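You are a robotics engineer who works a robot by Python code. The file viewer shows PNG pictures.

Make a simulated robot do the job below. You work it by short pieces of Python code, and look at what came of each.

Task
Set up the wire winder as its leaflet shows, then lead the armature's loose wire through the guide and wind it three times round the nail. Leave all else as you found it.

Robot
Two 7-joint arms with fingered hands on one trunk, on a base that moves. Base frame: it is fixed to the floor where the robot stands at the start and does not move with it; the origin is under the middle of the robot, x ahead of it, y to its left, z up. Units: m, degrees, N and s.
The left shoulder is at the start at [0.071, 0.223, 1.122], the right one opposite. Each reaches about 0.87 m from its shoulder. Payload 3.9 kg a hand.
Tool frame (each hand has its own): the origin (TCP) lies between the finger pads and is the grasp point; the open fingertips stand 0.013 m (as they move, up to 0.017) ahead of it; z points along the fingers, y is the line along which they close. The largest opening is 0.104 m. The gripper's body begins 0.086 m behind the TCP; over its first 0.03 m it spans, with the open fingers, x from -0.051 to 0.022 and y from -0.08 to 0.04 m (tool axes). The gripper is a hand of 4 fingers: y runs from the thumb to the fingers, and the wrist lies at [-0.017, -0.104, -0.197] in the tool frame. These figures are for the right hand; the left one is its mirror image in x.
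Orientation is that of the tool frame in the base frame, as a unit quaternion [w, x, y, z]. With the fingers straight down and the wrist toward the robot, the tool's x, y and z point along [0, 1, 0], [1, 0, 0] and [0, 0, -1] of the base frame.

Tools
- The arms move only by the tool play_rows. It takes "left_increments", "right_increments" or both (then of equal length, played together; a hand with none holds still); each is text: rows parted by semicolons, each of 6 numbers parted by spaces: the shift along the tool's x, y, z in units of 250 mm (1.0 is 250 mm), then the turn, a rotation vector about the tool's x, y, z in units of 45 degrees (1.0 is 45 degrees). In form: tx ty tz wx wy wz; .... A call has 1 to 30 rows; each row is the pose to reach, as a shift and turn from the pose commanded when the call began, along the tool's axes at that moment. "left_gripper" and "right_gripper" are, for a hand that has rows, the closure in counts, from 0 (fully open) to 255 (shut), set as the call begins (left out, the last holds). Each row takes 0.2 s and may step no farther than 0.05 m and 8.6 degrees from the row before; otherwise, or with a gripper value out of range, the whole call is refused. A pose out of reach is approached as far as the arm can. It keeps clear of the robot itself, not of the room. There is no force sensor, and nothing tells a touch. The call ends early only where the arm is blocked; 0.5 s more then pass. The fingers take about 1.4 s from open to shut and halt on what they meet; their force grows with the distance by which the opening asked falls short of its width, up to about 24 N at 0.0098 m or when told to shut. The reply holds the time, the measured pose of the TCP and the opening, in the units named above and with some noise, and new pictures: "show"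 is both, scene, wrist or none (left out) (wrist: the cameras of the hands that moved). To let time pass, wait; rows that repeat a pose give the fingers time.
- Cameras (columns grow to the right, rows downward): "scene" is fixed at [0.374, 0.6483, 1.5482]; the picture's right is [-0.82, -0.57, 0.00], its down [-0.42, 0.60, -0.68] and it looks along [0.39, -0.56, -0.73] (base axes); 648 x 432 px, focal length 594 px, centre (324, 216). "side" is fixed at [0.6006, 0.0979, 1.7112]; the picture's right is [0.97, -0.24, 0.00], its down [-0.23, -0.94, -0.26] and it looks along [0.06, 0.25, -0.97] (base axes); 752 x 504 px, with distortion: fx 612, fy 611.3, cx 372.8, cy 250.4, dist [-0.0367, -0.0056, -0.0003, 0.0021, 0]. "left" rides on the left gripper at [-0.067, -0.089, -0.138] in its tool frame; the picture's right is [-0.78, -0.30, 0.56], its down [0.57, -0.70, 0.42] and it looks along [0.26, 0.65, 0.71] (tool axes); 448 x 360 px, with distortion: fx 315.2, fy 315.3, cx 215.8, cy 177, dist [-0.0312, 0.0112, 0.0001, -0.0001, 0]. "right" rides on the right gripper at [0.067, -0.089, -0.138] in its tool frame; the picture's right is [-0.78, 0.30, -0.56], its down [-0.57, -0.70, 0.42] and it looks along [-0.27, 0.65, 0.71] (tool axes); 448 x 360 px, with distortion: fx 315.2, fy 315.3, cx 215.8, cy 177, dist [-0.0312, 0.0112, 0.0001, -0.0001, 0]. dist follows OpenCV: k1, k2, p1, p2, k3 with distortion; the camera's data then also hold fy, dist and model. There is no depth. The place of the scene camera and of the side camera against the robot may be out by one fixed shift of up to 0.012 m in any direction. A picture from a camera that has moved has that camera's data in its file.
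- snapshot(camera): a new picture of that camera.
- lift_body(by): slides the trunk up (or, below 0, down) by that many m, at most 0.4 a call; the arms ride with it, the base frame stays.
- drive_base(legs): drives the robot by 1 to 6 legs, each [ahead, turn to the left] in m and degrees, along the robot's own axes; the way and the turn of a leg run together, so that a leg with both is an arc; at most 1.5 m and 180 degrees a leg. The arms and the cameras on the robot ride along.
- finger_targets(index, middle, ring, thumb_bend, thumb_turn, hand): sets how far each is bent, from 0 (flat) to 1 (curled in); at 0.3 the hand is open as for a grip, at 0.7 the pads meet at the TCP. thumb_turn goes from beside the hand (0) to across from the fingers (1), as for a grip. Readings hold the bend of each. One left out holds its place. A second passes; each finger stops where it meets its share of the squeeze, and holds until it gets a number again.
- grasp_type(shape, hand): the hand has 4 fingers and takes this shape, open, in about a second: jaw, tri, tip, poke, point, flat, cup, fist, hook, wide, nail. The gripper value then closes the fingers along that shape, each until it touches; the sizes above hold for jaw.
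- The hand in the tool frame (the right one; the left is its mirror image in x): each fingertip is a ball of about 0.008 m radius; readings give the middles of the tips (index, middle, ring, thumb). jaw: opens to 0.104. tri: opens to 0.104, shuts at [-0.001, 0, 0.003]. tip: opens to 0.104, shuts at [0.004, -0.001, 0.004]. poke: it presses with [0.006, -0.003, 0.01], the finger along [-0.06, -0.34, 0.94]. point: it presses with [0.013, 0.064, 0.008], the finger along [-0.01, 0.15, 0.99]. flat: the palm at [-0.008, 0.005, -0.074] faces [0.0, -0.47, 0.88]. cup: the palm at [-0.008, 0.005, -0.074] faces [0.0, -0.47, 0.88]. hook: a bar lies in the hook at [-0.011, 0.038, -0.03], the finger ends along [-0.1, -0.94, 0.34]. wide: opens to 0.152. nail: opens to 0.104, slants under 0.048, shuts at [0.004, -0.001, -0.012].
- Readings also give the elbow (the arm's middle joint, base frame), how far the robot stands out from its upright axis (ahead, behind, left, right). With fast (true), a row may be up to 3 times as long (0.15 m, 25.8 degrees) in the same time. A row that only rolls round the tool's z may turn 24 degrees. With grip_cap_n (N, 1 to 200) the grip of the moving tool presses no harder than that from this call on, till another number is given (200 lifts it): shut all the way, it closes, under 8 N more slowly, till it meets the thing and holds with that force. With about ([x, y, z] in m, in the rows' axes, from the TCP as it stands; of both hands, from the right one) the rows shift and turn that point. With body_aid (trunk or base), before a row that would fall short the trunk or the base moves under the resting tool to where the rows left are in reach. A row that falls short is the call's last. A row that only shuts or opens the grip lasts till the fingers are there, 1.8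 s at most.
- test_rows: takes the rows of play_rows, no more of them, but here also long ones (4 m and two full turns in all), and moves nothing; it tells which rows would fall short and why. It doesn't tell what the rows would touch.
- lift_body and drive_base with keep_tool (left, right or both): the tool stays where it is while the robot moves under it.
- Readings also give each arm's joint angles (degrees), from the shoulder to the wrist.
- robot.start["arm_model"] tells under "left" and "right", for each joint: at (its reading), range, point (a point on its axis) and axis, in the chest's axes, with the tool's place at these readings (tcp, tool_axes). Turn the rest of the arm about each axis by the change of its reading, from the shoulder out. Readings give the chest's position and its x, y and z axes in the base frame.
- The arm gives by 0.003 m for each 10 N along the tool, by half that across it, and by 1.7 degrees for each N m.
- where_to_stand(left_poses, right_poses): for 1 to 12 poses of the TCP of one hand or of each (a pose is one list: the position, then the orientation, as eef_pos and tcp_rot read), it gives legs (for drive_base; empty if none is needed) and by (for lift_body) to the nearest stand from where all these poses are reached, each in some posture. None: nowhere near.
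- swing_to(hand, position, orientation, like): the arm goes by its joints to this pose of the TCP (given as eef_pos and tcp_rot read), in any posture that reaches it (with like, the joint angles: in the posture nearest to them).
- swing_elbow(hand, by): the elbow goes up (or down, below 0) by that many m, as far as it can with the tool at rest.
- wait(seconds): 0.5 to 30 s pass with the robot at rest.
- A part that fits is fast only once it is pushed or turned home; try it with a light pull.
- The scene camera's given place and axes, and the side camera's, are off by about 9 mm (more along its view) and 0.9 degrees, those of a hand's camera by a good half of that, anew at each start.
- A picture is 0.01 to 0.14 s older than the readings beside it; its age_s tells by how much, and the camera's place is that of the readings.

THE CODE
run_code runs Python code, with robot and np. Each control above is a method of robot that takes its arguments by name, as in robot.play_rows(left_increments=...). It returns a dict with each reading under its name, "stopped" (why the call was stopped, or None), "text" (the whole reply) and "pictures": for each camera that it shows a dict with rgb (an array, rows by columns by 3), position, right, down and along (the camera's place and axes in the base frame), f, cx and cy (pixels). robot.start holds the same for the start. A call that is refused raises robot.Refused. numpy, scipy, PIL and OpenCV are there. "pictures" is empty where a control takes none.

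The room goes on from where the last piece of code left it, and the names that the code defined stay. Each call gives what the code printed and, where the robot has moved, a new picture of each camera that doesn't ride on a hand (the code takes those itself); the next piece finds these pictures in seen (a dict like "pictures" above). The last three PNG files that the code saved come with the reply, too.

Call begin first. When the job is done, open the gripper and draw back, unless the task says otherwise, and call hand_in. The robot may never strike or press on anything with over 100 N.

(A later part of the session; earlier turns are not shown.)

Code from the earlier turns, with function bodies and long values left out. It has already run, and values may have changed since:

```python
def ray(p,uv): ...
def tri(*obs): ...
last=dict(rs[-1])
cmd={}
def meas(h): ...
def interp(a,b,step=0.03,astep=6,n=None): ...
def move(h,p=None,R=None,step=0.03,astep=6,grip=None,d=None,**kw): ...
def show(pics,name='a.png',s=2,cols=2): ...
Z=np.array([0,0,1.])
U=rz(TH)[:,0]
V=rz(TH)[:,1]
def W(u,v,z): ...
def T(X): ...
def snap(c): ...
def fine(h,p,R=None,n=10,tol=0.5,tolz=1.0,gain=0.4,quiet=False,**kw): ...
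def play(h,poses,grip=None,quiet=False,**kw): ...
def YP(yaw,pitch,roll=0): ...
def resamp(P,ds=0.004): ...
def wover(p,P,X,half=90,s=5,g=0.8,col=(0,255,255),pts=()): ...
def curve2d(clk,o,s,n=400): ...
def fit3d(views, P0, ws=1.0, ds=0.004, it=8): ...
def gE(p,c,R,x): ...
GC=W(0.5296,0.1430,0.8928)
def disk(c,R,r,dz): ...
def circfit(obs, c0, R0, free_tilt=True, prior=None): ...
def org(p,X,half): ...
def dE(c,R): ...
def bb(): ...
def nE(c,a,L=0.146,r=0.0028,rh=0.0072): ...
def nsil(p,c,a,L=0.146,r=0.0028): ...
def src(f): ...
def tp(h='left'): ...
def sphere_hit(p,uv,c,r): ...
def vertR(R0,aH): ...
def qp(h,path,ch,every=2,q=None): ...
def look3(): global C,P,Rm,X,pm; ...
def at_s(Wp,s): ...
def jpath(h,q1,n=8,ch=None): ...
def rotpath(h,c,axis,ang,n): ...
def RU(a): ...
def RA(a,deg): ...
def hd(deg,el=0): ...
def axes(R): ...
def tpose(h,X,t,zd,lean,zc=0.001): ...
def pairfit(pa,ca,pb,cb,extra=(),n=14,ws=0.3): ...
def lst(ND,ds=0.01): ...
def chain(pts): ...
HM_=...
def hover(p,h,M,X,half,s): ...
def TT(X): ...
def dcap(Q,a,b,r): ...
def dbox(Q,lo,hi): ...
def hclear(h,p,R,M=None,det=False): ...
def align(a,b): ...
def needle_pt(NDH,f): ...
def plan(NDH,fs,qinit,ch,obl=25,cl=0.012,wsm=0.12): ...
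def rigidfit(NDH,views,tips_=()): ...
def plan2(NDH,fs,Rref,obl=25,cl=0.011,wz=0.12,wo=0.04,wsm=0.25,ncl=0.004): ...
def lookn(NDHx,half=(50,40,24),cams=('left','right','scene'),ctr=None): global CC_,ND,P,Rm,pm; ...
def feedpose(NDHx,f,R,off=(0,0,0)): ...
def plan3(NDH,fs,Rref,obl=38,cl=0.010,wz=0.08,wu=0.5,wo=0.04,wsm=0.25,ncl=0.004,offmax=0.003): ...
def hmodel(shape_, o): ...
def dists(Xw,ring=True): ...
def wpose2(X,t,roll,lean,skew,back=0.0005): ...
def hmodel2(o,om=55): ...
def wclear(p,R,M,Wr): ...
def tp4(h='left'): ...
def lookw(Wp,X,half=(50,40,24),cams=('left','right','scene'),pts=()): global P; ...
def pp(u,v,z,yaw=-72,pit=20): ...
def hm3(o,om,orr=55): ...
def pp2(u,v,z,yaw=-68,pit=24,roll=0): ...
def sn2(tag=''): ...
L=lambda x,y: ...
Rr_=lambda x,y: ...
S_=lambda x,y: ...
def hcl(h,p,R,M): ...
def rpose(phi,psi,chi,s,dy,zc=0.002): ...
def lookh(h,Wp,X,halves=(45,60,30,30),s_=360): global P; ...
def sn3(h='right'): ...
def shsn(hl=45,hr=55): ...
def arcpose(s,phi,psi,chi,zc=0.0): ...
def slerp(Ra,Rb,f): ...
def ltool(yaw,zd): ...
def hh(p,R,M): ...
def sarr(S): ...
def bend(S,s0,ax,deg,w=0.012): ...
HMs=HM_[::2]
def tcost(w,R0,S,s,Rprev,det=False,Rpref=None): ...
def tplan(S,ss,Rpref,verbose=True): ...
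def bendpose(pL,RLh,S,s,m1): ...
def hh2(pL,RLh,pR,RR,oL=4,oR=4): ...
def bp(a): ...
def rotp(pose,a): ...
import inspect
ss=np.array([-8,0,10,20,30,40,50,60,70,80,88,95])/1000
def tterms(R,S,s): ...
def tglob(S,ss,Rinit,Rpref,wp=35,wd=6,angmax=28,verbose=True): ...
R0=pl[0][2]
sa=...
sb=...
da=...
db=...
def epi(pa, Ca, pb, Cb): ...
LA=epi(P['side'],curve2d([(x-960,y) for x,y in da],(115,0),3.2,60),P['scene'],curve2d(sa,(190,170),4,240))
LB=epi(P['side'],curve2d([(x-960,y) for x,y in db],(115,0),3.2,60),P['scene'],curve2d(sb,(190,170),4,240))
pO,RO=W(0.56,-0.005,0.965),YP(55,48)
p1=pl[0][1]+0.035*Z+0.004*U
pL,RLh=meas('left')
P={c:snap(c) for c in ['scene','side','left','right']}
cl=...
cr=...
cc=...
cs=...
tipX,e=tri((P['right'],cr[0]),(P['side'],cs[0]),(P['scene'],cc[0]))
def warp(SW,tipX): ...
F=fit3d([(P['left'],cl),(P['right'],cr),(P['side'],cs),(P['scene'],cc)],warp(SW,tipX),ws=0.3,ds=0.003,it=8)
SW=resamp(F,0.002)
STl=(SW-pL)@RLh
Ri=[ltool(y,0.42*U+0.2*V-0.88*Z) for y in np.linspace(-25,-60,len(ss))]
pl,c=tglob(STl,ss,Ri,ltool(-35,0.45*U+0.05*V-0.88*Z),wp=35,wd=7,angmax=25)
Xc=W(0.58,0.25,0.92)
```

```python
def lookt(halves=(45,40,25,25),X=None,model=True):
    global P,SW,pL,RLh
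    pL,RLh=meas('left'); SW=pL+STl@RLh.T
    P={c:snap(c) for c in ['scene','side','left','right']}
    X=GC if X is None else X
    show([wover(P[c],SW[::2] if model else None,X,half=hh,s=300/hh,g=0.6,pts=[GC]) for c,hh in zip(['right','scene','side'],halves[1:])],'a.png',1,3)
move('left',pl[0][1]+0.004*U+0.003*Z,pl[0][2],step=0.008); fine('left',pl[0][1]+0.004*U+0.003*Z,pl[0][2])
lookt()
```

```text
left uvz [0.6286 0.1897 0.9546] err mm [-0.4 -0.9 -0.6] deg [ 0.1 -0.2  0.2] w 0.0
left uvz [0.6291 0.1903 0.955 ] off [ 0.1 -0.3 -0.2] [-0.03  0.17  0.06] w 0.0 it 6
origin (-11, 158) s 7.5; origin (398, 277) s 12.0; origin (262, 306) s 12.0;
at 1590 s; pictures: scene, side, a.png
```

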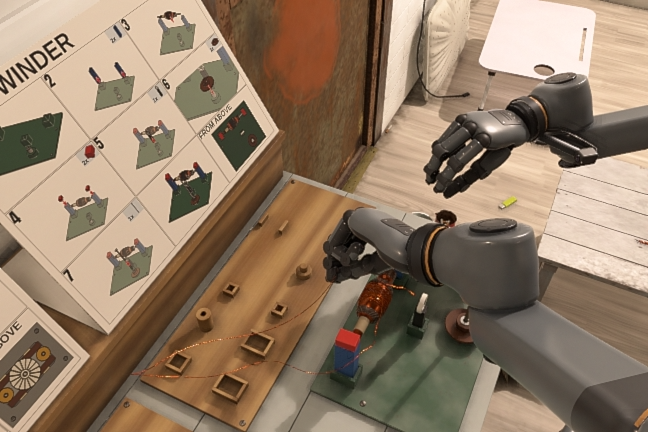

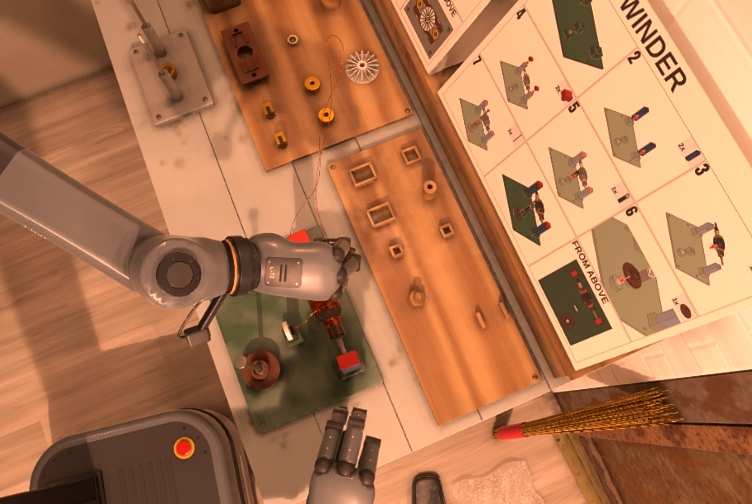

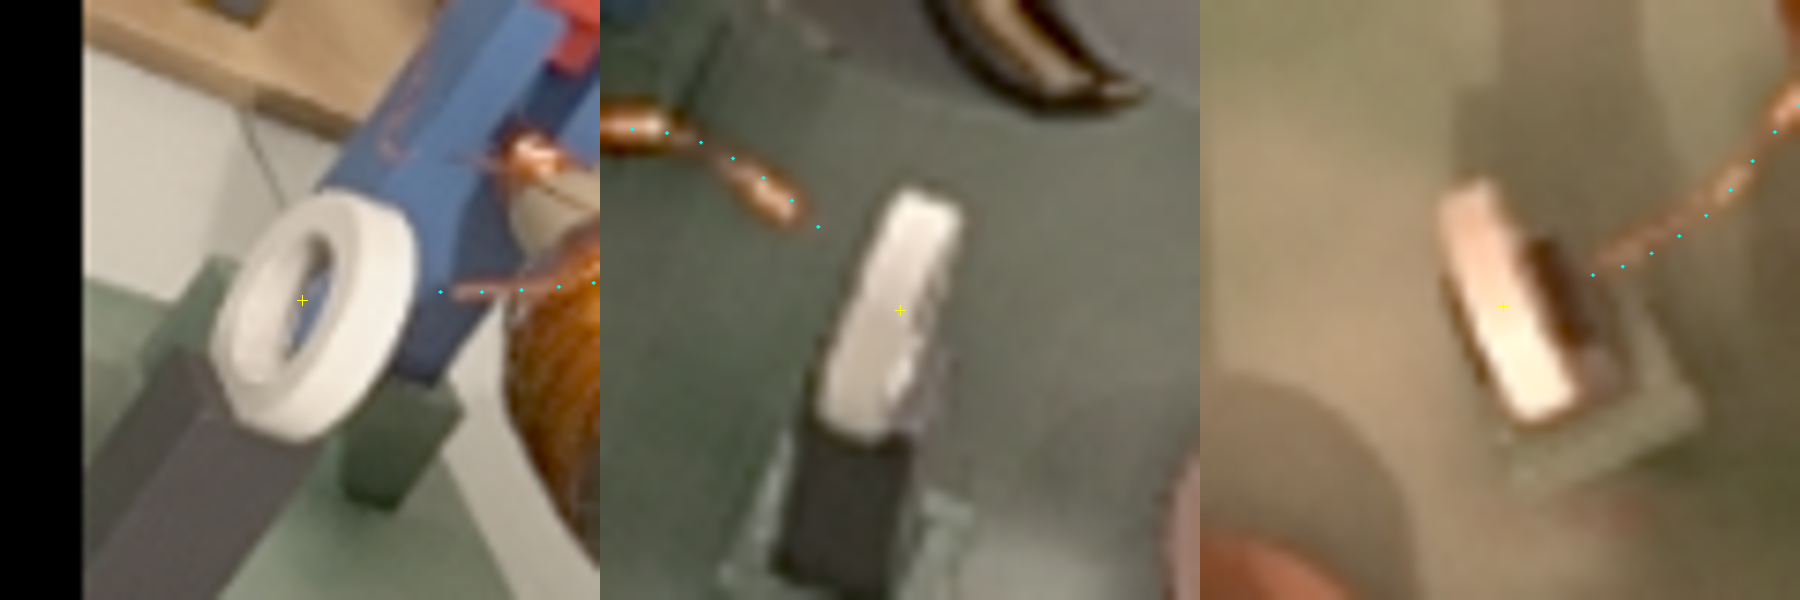

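```python
offL=cmd['left'][0]-meas('left')[0]; print(offL)
def feed(i0,i1):
    path=[]; a=cmd['left']
    for s,p,R,*_ in pl[i0:i1+1]:
        b=(p+offL*0.5,R); path+=interp(a,b,0.004,2); a=b
    return play('left',path)
feed(0,3); lookt((45,50,30,30))
```

```text
[-0.0009  0.0003  0.    ]
left uvz [0.6053 0.1834 0.9406] err mm [0.2 0.3 1.7] deg [-0.3 -0.3 -0.1] w 0.0
origin (-19, 151) s 6.0; origin (393, 272) s 10.0; origin (257, 301) s 10.0;
at 1592 s; pictures: scene, side, a.png
```

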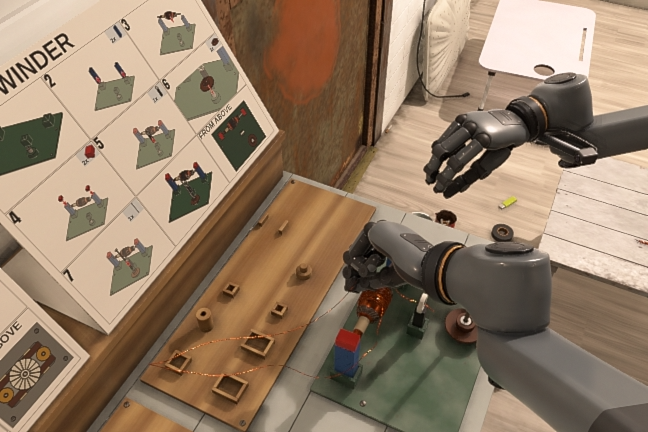

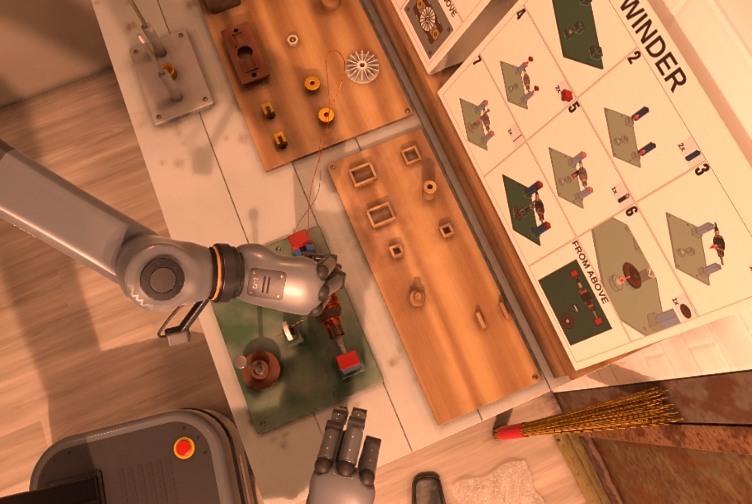

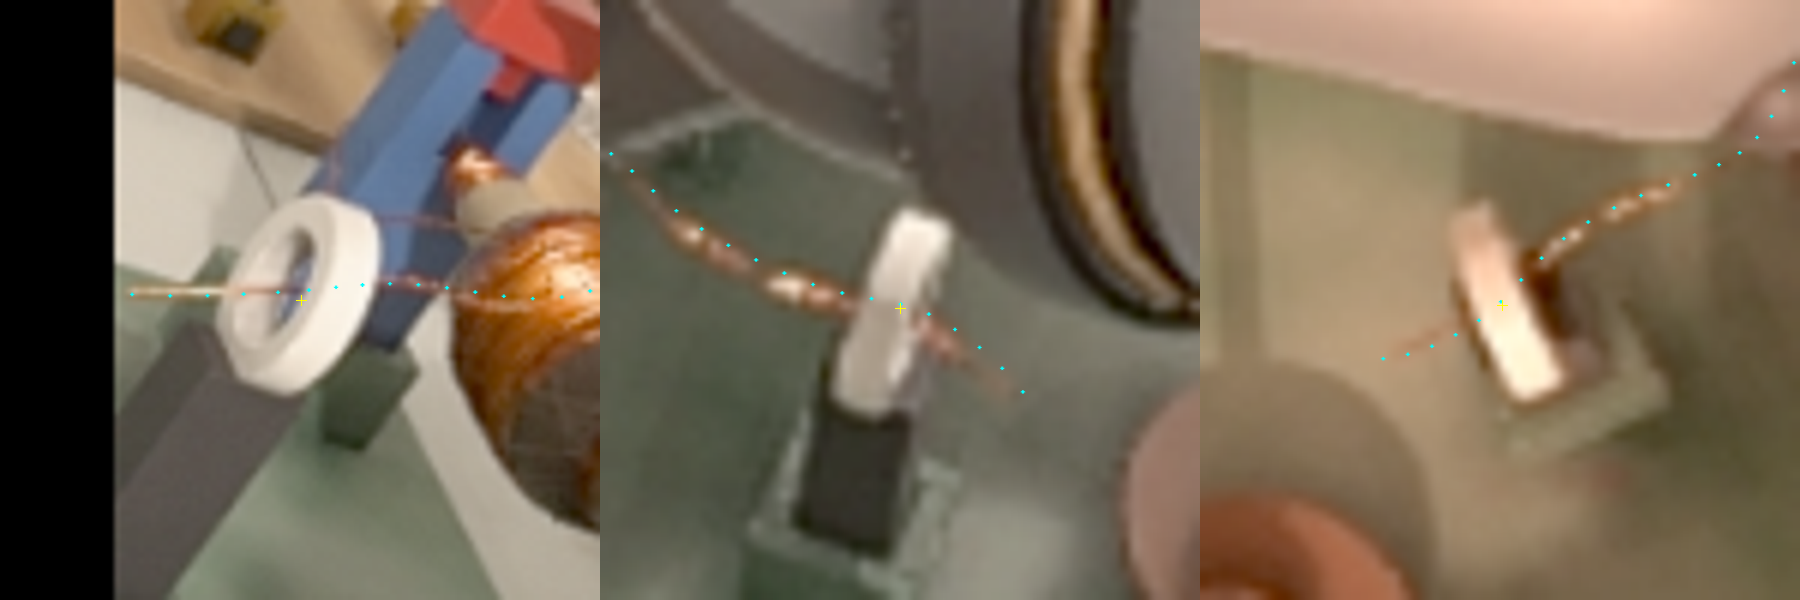

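```python
pO,RO=W(0.53,-0.0,0.955),YP(72,48)
print(hclear('right',pO,RO,hmodel('tri',22),True),[hh2(p,R,pO,RO,4,22) for s,p,R,*_ in pl])
move('right',pO,RO,step=0.02)
offL=-0.002*Z
feed(4,6); lookt((45,80,45,45))
```

```text
{'arm': 100, 'post': 69, 'nail': 91, 'plate': 104, 'guide': 125} [119, 116, 111, 104, 95, 87, 81, 75, 71, 68, 67, 66]
right uvz [0.5298 0.0021 0.9546] err mm [-0.2  2.1 -0.4] deg [-0.4  0.1  0. ] w 0.0215
left uvz [0.5836 0.1692 0.9318] err mm [1.  0.2 0.6] deg [ 0.1 -0.3 -0.1] w 0.0
origin (31, 140) s 3.75; origin (378, 257) s 6.666666666666667; origin (242, 286) s 6.666666666666667;
at 1596 s; pictures: scene, side, a.png
```

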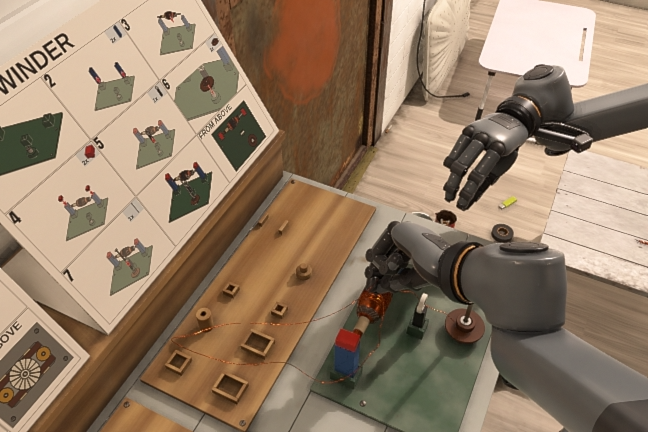

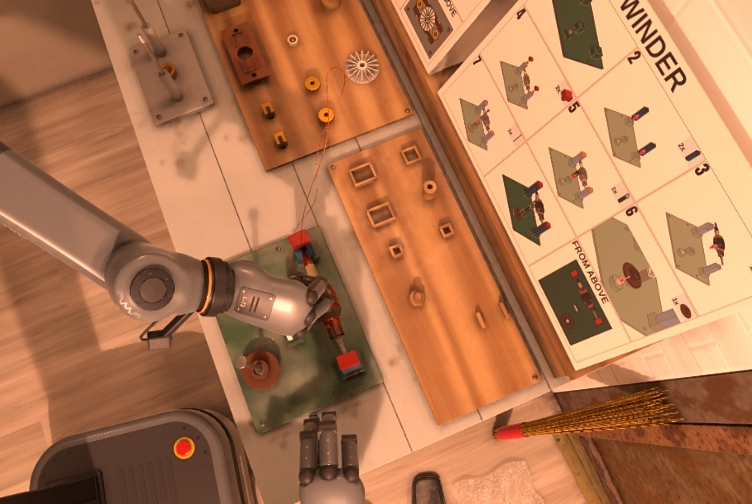

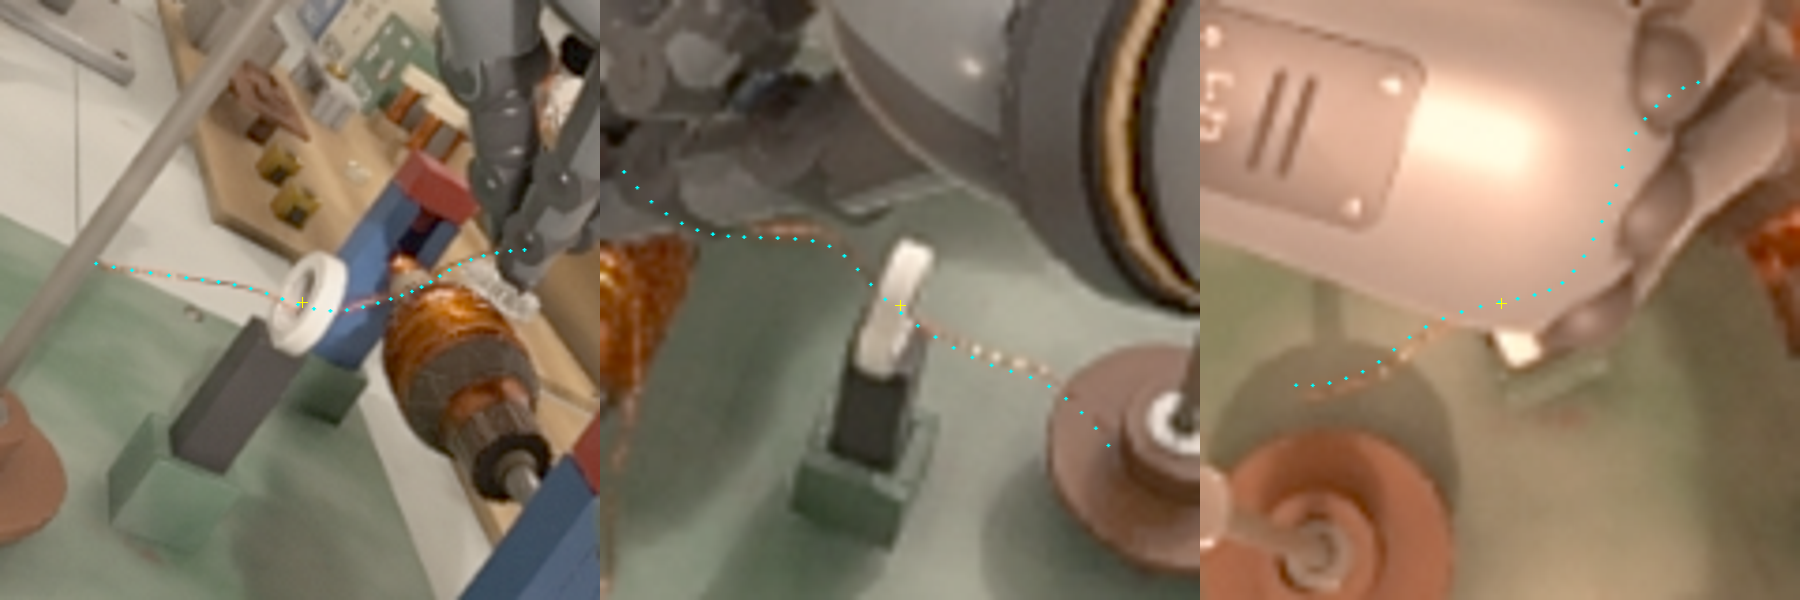

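```python
feed(7,9); lookt((45,100,55,55))
Xc=W(0.58,0.25,0.92)
show([wover(P['scene'],None,W(0.6,0.27,0.95),half=110,s=4,g=0.6),wover(P['right'],None,W(0.56,0.2,0.92),half=55,s=8,g=0.6)],'b.png',1,3)
```

```text
left uvz [0.5641 0.154  0.917 ] err mm [ 0.4 -0.4 -0.1] deg [-0.1 -0.1  0. ] w 0.0
origin (11, 120) s 3.0; origin (368, 247) s 5.454545454545454; origin (232, 276) s 5.454545454545454; origin (222, 225) s 4; origin (85, 135) s 8;
at 1599 s; pictures: scene, side, a.png, b.png
```

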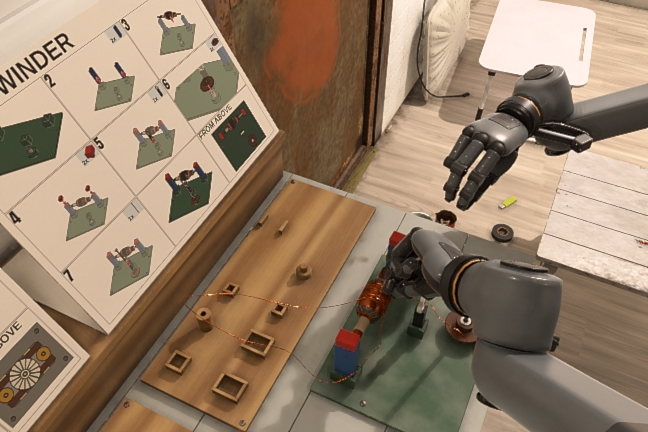

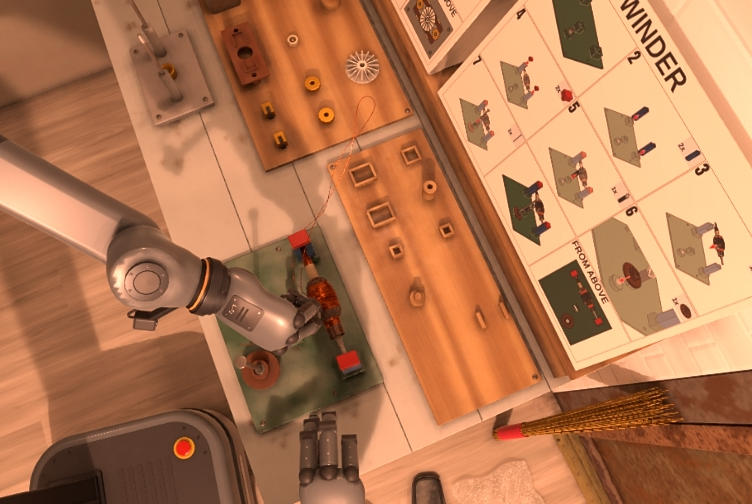

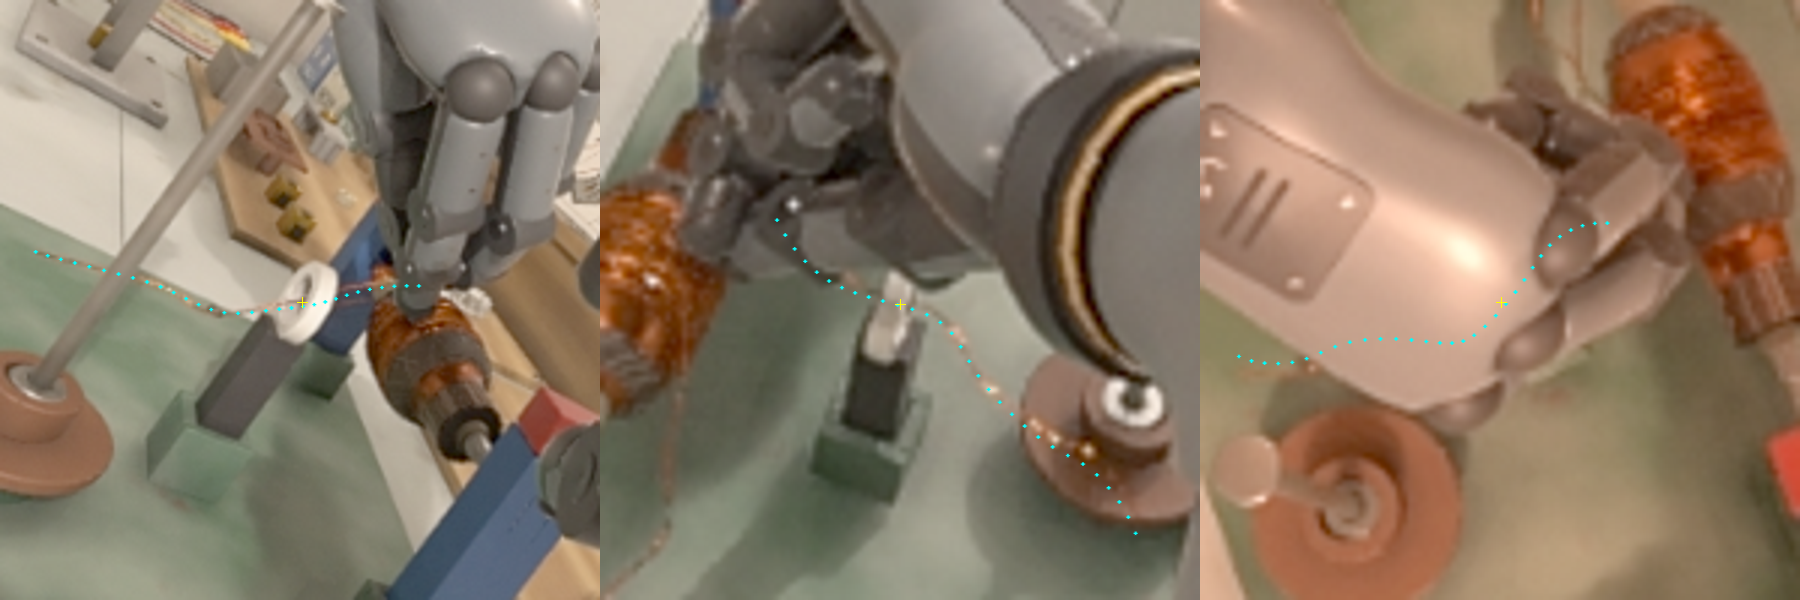

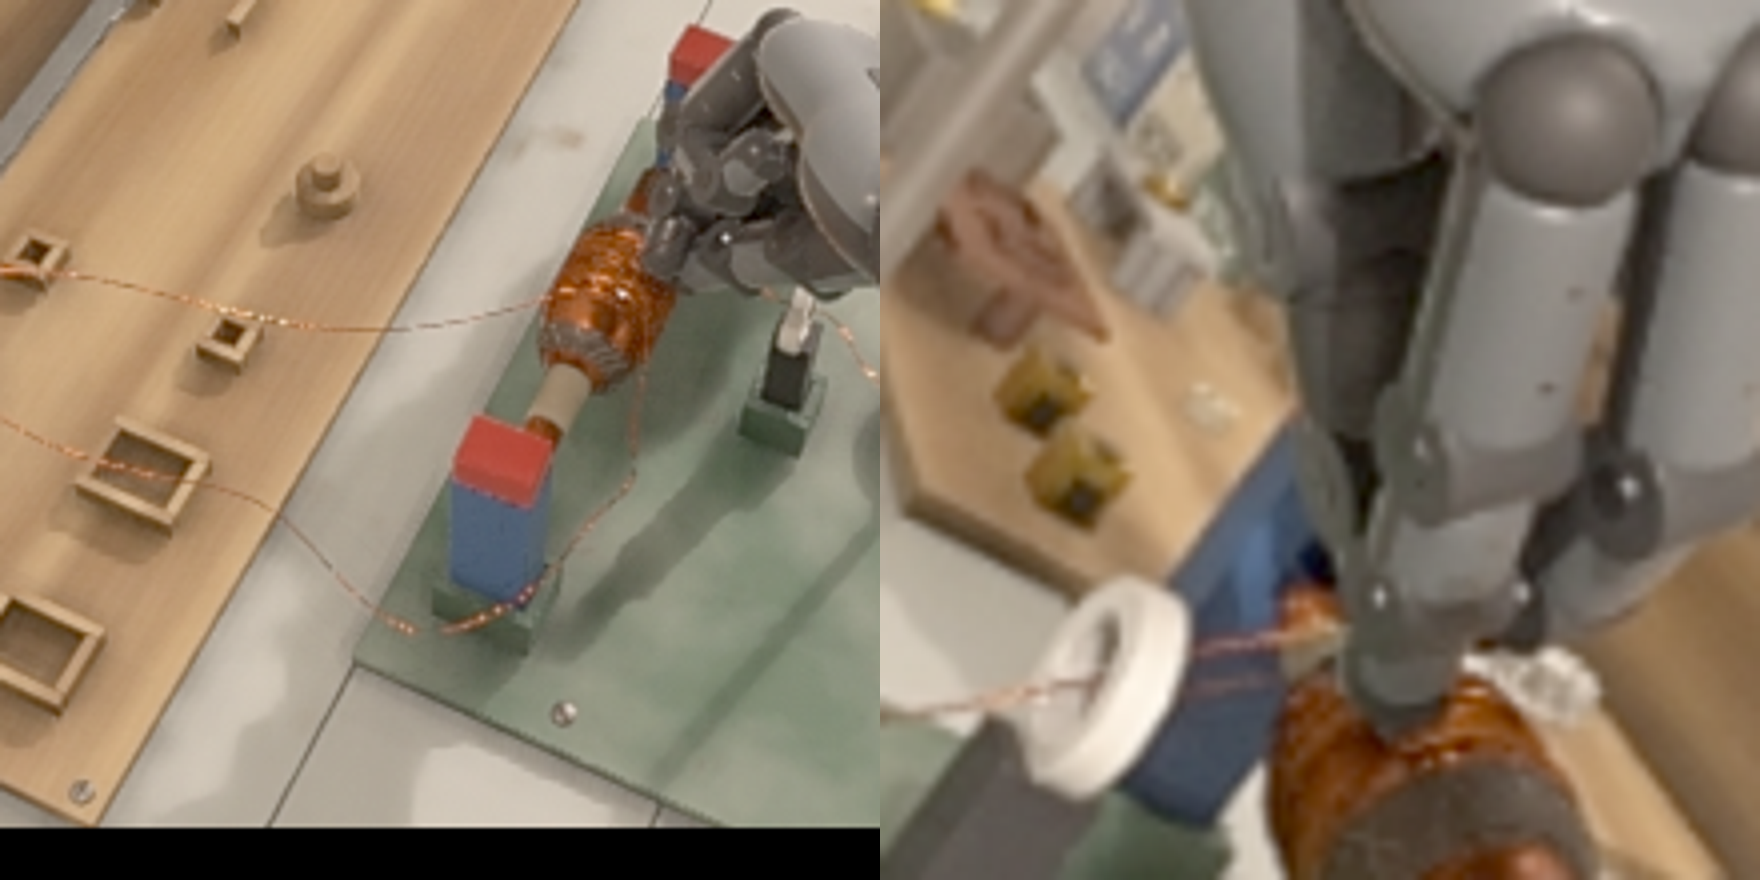

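```python
feed(10,11); lookt((45,100,55,55))
show([wover(P['scene'],None,(330,300),half=160,s=3,g=0.6),wover(P['side'],None,(320,230),half=160,s=3,g=0.6)],'b.png',1,3)
print(hclear('left',*meas('left'),hmodel('tri',4),True),hclear('left',*meas('left'),hmodel('tri',16),True))
```

```text
left uvz [0.5554 0.1483 0.9075] err mm [0.9 1.5 0.7] deg [-0.1 -0.  -0.1] w 0.0
origin (11, 120) s 3.0; origin (368, 247) s 5.454545454545454; origin (232, 276) s 5.454545454545454; origin (170, 140) s 3; origin (160, 70) s 3; {'arm': 4, 'post': 28, 'nail': 13, 'plate': 69, 'guide': 10} {'arm': 4, 'post': 24, 'nail': 13, 'plate': 69, 'guide': 13}
at 1600 s; pictures: scene, side, a.png, b.png
```

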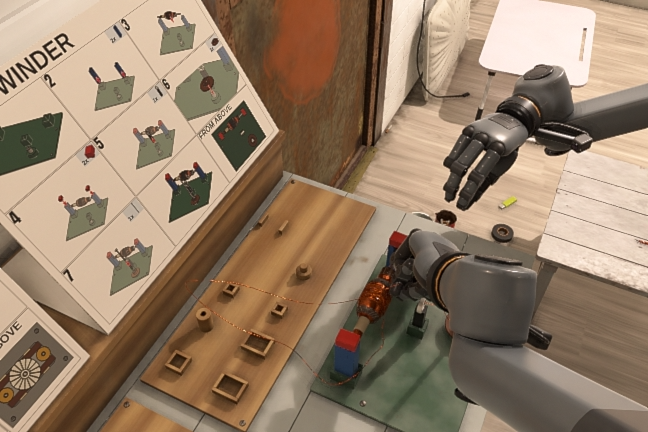

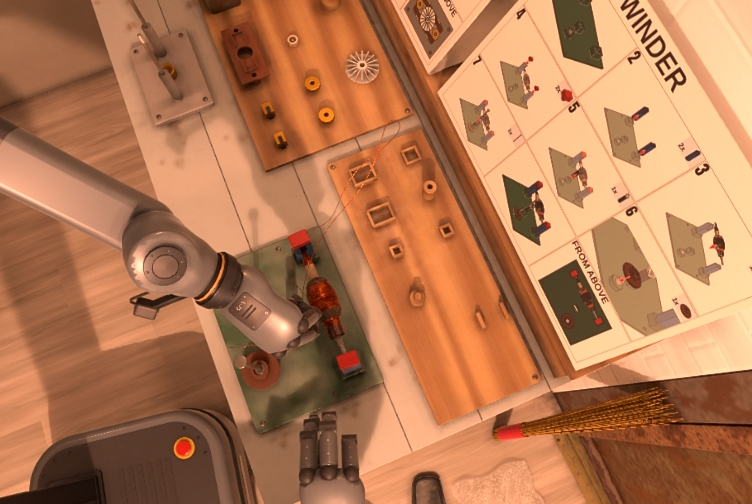

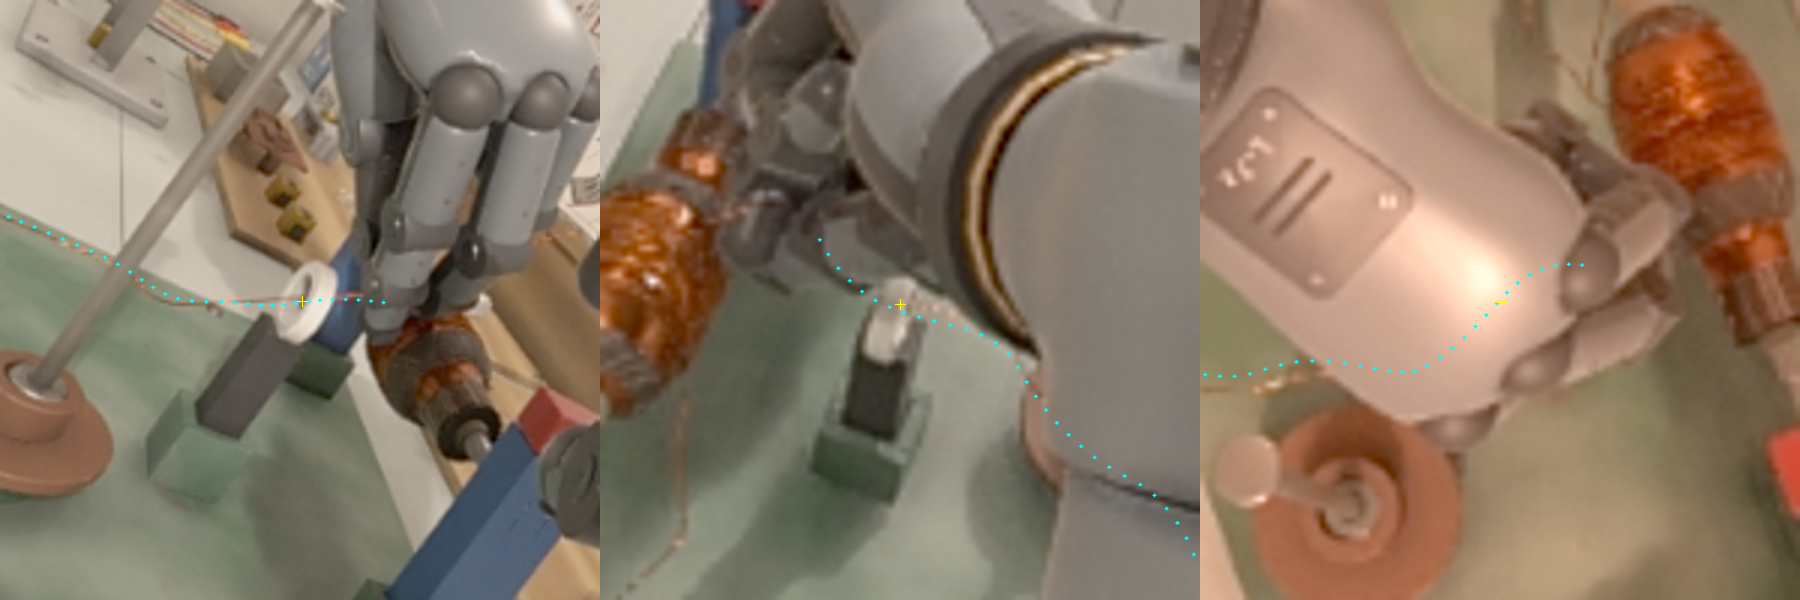

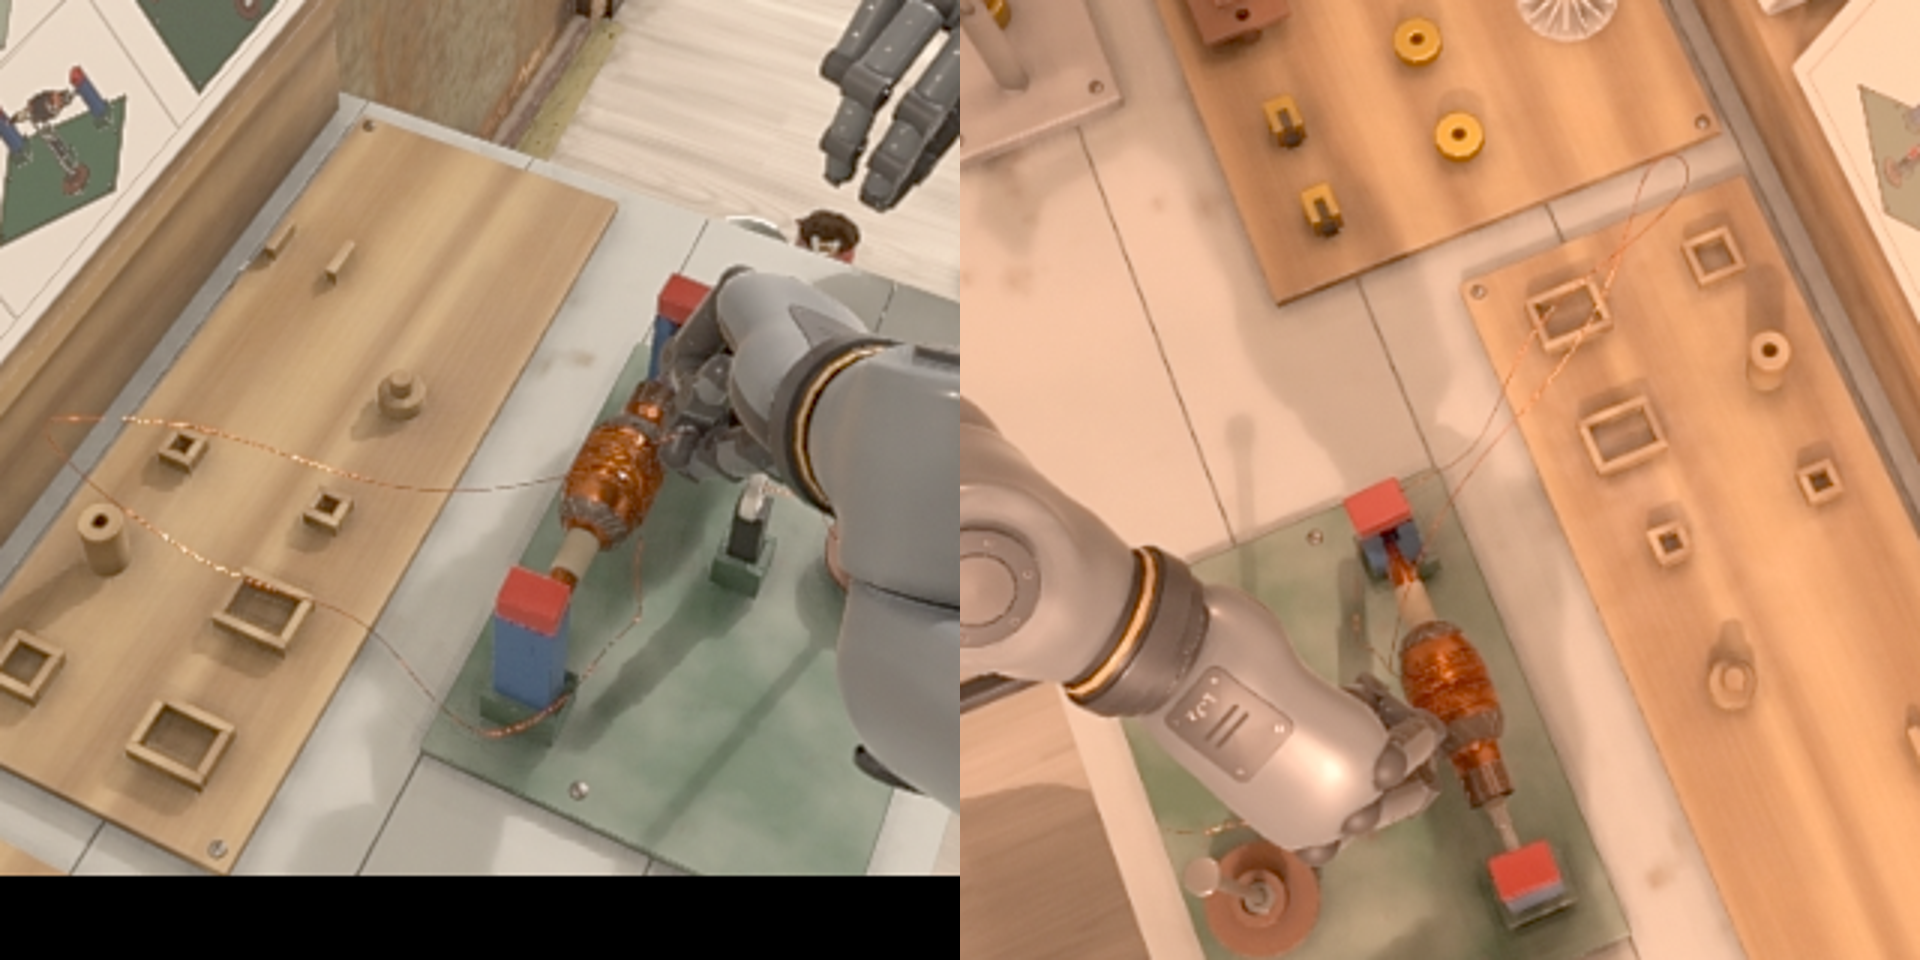

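```python
P={c:snap(c) for c in ['scene','side','left','right']}
Xm=W(0.475,0.15,0.88)
show([wover(P[c],SW[::2],Xm,half=hh,s=400/hh,g=0.6) for c,hh in zip(['left','right','side'],(100,80,50))],'a.png',1,2)
print(); print(np.round([T(x) for x in SW[::5]],4))
print(last['right_joint angles'],last['left_joint angles'])
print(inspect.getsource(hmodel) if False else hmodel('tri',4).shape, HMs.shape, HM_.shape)
print(np.round(hmodel('tri',4)*1000).astype(int).tolist())
```

```text
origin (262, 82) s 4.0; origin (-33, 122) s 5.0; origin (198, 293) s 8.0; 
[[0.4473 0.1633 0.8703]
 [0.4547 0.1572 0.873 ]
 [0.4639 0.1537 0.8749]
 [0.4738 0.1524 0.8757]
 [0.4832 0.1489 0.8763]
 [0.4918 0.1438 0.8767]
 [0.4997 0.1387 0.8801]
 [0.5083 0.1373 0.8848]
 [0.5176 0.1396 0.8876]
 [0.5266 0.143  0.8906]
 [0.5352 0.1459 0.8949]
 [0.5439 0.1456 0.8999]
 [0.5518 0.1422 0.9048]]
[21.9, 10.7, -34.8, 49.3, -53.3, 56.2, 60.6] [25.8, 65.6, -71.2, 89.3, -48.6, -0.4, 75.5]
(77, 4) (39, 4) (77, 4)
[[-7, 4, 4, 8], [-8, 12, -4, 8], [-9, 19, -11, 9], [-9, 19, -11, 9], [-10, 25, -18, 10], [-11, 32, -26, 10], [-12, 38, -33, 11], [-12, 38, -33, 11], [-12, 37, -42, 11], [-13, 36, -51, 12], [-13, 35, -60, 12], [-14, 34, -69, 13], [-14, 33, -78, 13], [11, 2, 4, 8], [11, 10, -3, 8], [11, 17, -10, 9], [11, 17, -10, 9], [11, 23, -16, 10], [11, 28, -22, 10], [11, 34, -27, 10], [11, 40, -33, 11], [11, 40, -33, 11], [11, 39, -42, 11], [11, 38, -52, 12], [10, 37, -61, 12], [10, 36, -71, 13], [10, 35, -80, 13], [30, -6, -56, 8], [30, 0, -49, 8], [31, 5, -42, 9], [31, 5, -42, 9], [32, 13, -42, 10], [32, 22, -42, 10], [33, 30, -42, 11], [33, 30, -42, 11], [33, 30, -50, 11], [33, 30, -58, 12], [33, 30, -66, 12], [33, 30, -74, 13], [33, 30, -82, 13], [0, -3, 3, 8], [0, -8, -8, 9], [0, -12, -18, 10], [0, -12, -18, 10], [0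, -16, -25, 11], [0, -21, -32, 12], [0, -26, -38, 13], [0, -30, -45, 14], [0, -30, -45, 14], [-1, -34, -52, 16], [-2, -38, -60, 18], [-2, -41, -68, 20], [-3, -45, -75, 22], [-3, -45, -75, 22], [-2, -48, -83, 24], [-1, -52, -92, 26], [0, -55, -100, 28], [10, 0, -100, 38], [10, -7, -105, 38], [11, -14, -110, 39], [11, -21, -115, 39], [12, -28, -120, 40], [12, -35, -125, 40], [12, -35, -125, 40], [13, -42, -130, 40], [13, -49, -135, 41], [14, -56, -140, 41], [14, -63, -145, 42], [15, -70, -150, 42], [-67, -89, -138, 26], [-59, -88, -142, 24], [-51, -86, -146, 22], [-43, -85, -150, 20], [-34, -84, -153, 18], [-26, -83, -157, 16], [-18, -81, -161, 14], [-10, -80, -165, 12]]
at 1601 s; pictures: a.png
```

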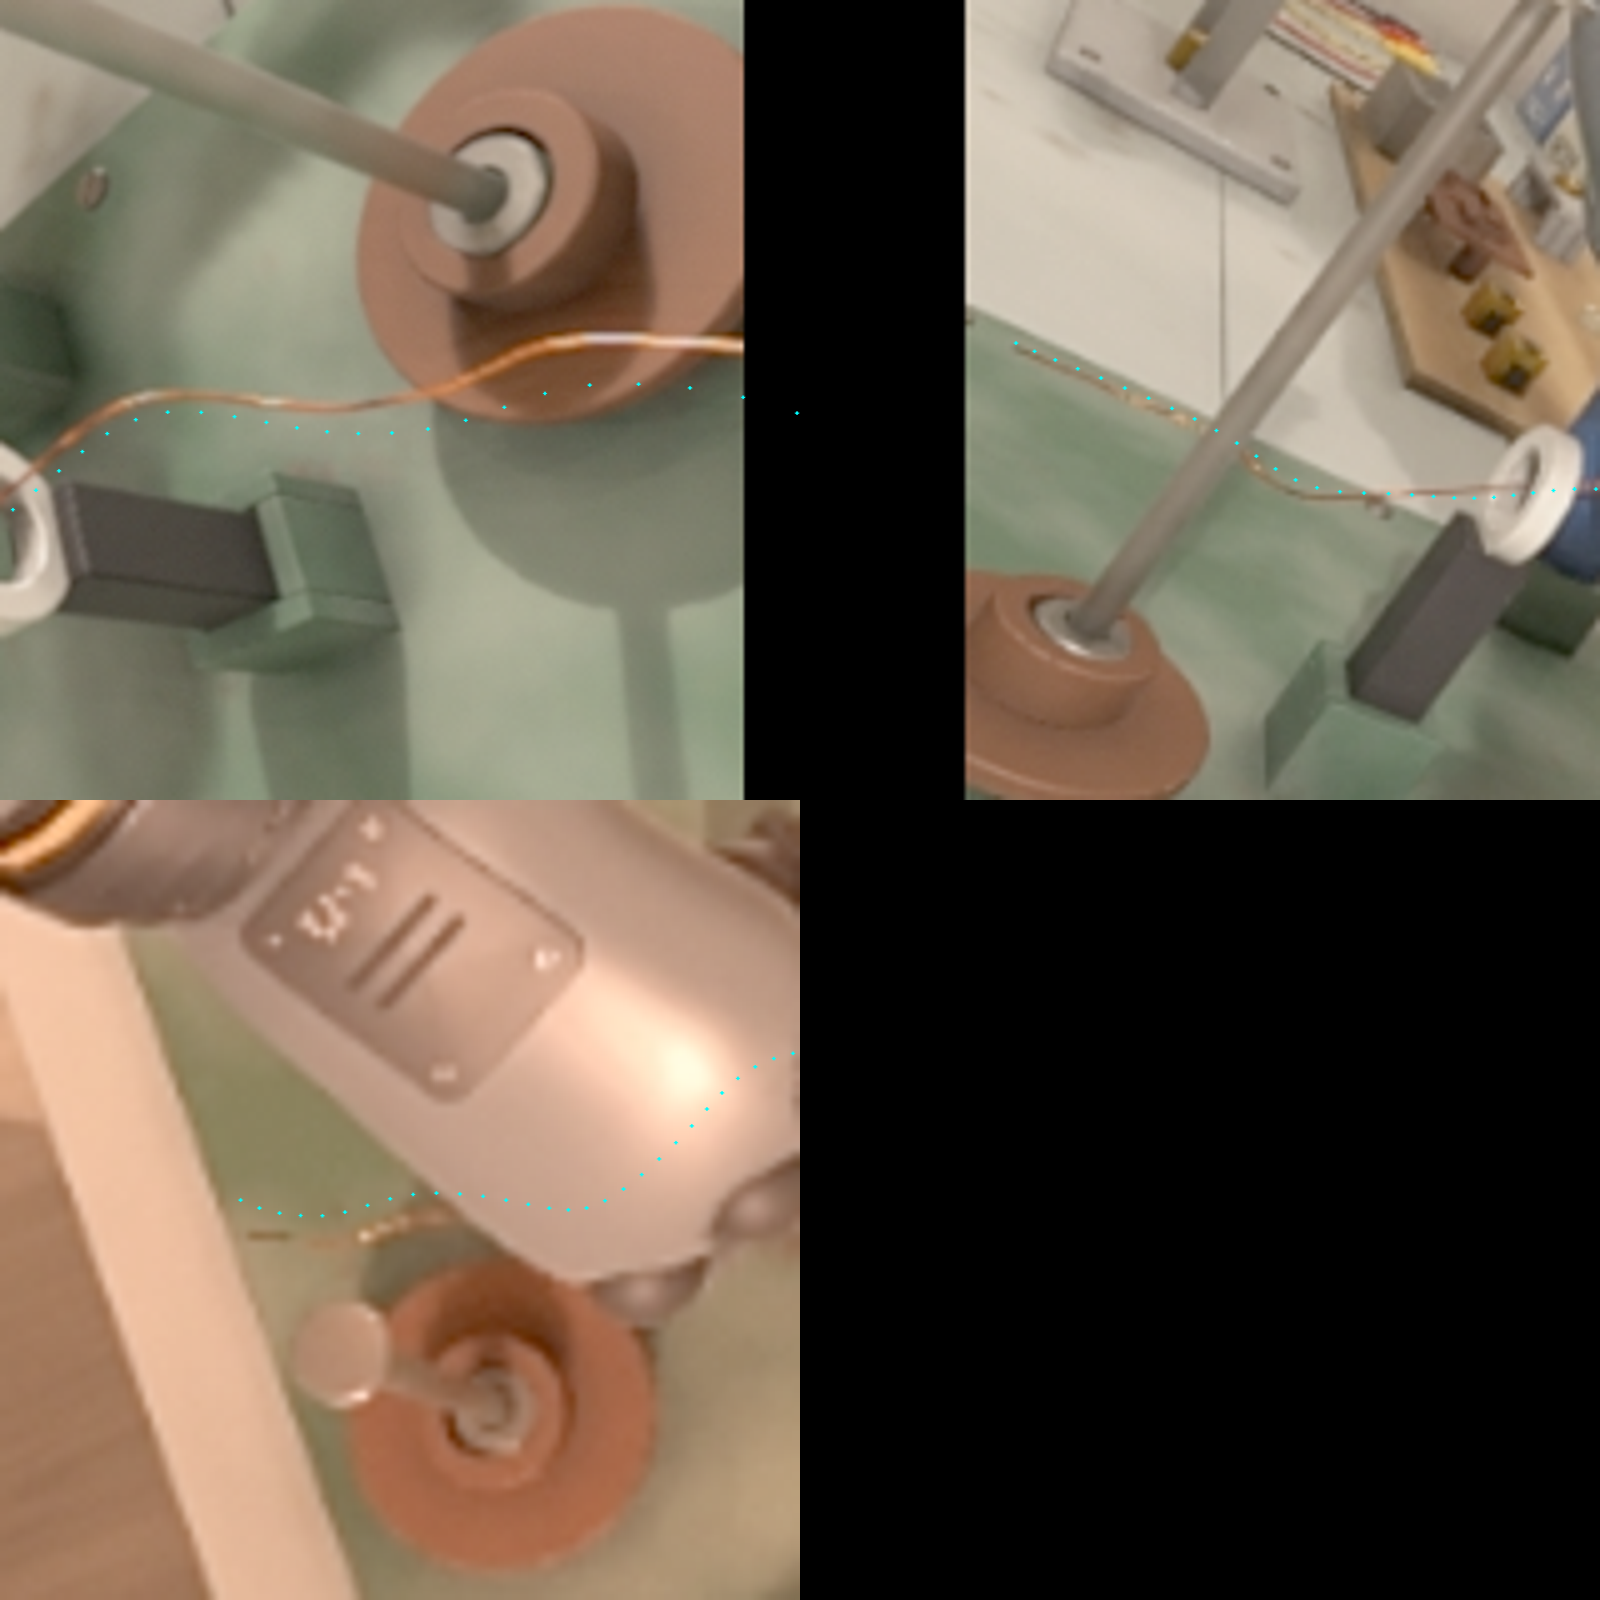

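```python
cl=curve2d([(742,345),(690,342),(630,338),(580,341),(530,352),(480,374),(430,392),(380,403),(330,408),(280,403),(220,397),(170,395),(120,408),(70,440),(30,475),(0,498)],(262,82),4)
cr=curve2d([(x-800,y) for x,y in [(1013,347),(1060,365),(1110,390),(1160,412),(1200,429),(1245,457),(1275,485),(1305,496),(1350,496),(1410,494),(1470,490),(1525,488),(1595,487)]],(-33,122),5)
cs=curve2d([(x,y-800) for x,y in [(248,1236),(290,1240),(325,1243),(365,1236),(405,1224),(450,1217)]],(198,293),8)
tipX,e=tri((P['right'],cr[0]),(P['side'],cs[0])); print(T(tipX),e,T(SW[0]))
F=fit3d([(P['left'],cl),(P['right'],cr),(P['side'],cs)],warp(SW,tipX),ws=0.3,ds=0.003,it=8)
SW=resamp(F,0.002); pL,RLh=meas('left'); STl=(SW-pL)@RLh; print(np.round([T(x) for x in SW[::5]],4))
NE=SW
Mo=hmodel('tri',16); Mc=hmodel('tri',4)
res=[]
for s in np.arange(0.012,0.07,0.004):
  for phi in range(-60,61,10):
    for psi in (-20,0,20):
      for chi in (-30,-20,-10,0,10,20,30):
        p,R=arcpose(s,phi,psi,chi,0.001)
        if T(R[:,2])[2]>0.1: continue
        c=min(hclear('right',p,R,Mo),hclear('right',p,R,Mc),hclear('right',p-0.015*R[:,2],R,Mo),hclear('right',p-0.03*R[:,2],R,Mo))*1000
        if c>3: res.append((round(c,1),hh2(pL,RLh,p,R,16,16),round(s*1000),phi,psi,chi,T(R[:,2]).round(2).tolist(),T(R[:,1]).round(2).tolist()))
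res.sort(key=lambda r:-(min(r[0],12)+min(r[1],15)*0.5-abs(r[4])*0.1-abs(r[5])*0.12))
for r in [r for r in res if r[2]>40][:8]: print(r)
for r in [r for r in res if r[2]<=40][:8]: print(r)
```

```text
[0.4467 0.1567 0.872 ] [0.1, 0.1] [0.4473 0.1633 0.8703]
rms px 0.22
[[0.4476 0.1569 0.8721]
 [0.456  0.1519 0.8743]
 [0.4656 0.1492 0.8751]
 [0.4755 0.1481 0.8759]
 [0.4849 0.1448 0.8759]
 [0.4935 0.1397 0.8761]
 [0.5012 0.1359 0.8812]
 [0.5096 0.1358 0.8864]
 [0.5184 0.139  0.8899]
 [0.5273 0.1425 0.8931]
 [0.5363 0.1446 0.8969]
 [0.5452 0.1447 0.9014]
 [0.5537 0.1425 0.9064]]
(np.float64(3.1), -3, 64, -30, 20, -20, [0.02, 0.9, -0.43], [0.11, -0.43, -0.9])
(np.float64(3.0), -13, 64, -30, 20, -30, [-0.16, 0.89, -0.44], [0.11, -0.43, -0.9])
(np.float64(4.4), -21, 64, -40, 20, -30, [-0.09, 0.82, -0.56], [0.04, -0.56, -0.83])
(np.float64(7.8), 23, 12, -40, 20, 20, [0.65, 0.47, -0.6], [-0.43, -0.43, -0.8])
(np.float64(4.7), 13, 12, -50, 0, 10, [0.52, 0.52, -0.68], [-0.19, -0.71, -0.68])
(np.float64(9.2), 8, 12, -40, 20, 30, [0.75, 0.33, -0.58], [-0.43, -0.43, -0.8])
(np.float64(3.5), 21, 12, -40, 0, 30, [0.8, 0.42, -0.43], [-0.12, -0.59, -0.8])
(np.float64(4.2), 26, 16, -40, 20, 20, [0.57, 0.52, -0.63], [-0.42, -0.48, -0.77])
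(np.float64(6.2), 6, 12, -50, 0, 20, [0.66, 0.43, -0.62], [-0.19, -0.71, -0.68])
(np.float64(4.6), 30, 12, -30, 20, 30, [0.77, 0.43, -0.46], [-0.36, -0.3, -0.88])
(np.float64(3.2), 43, 12, -30, 20, 20, [0.67, 0.57, -0.47], [-0.36, -0.3, -0.88])
at 1601 s; pictures: none, as the robot has not moved
```

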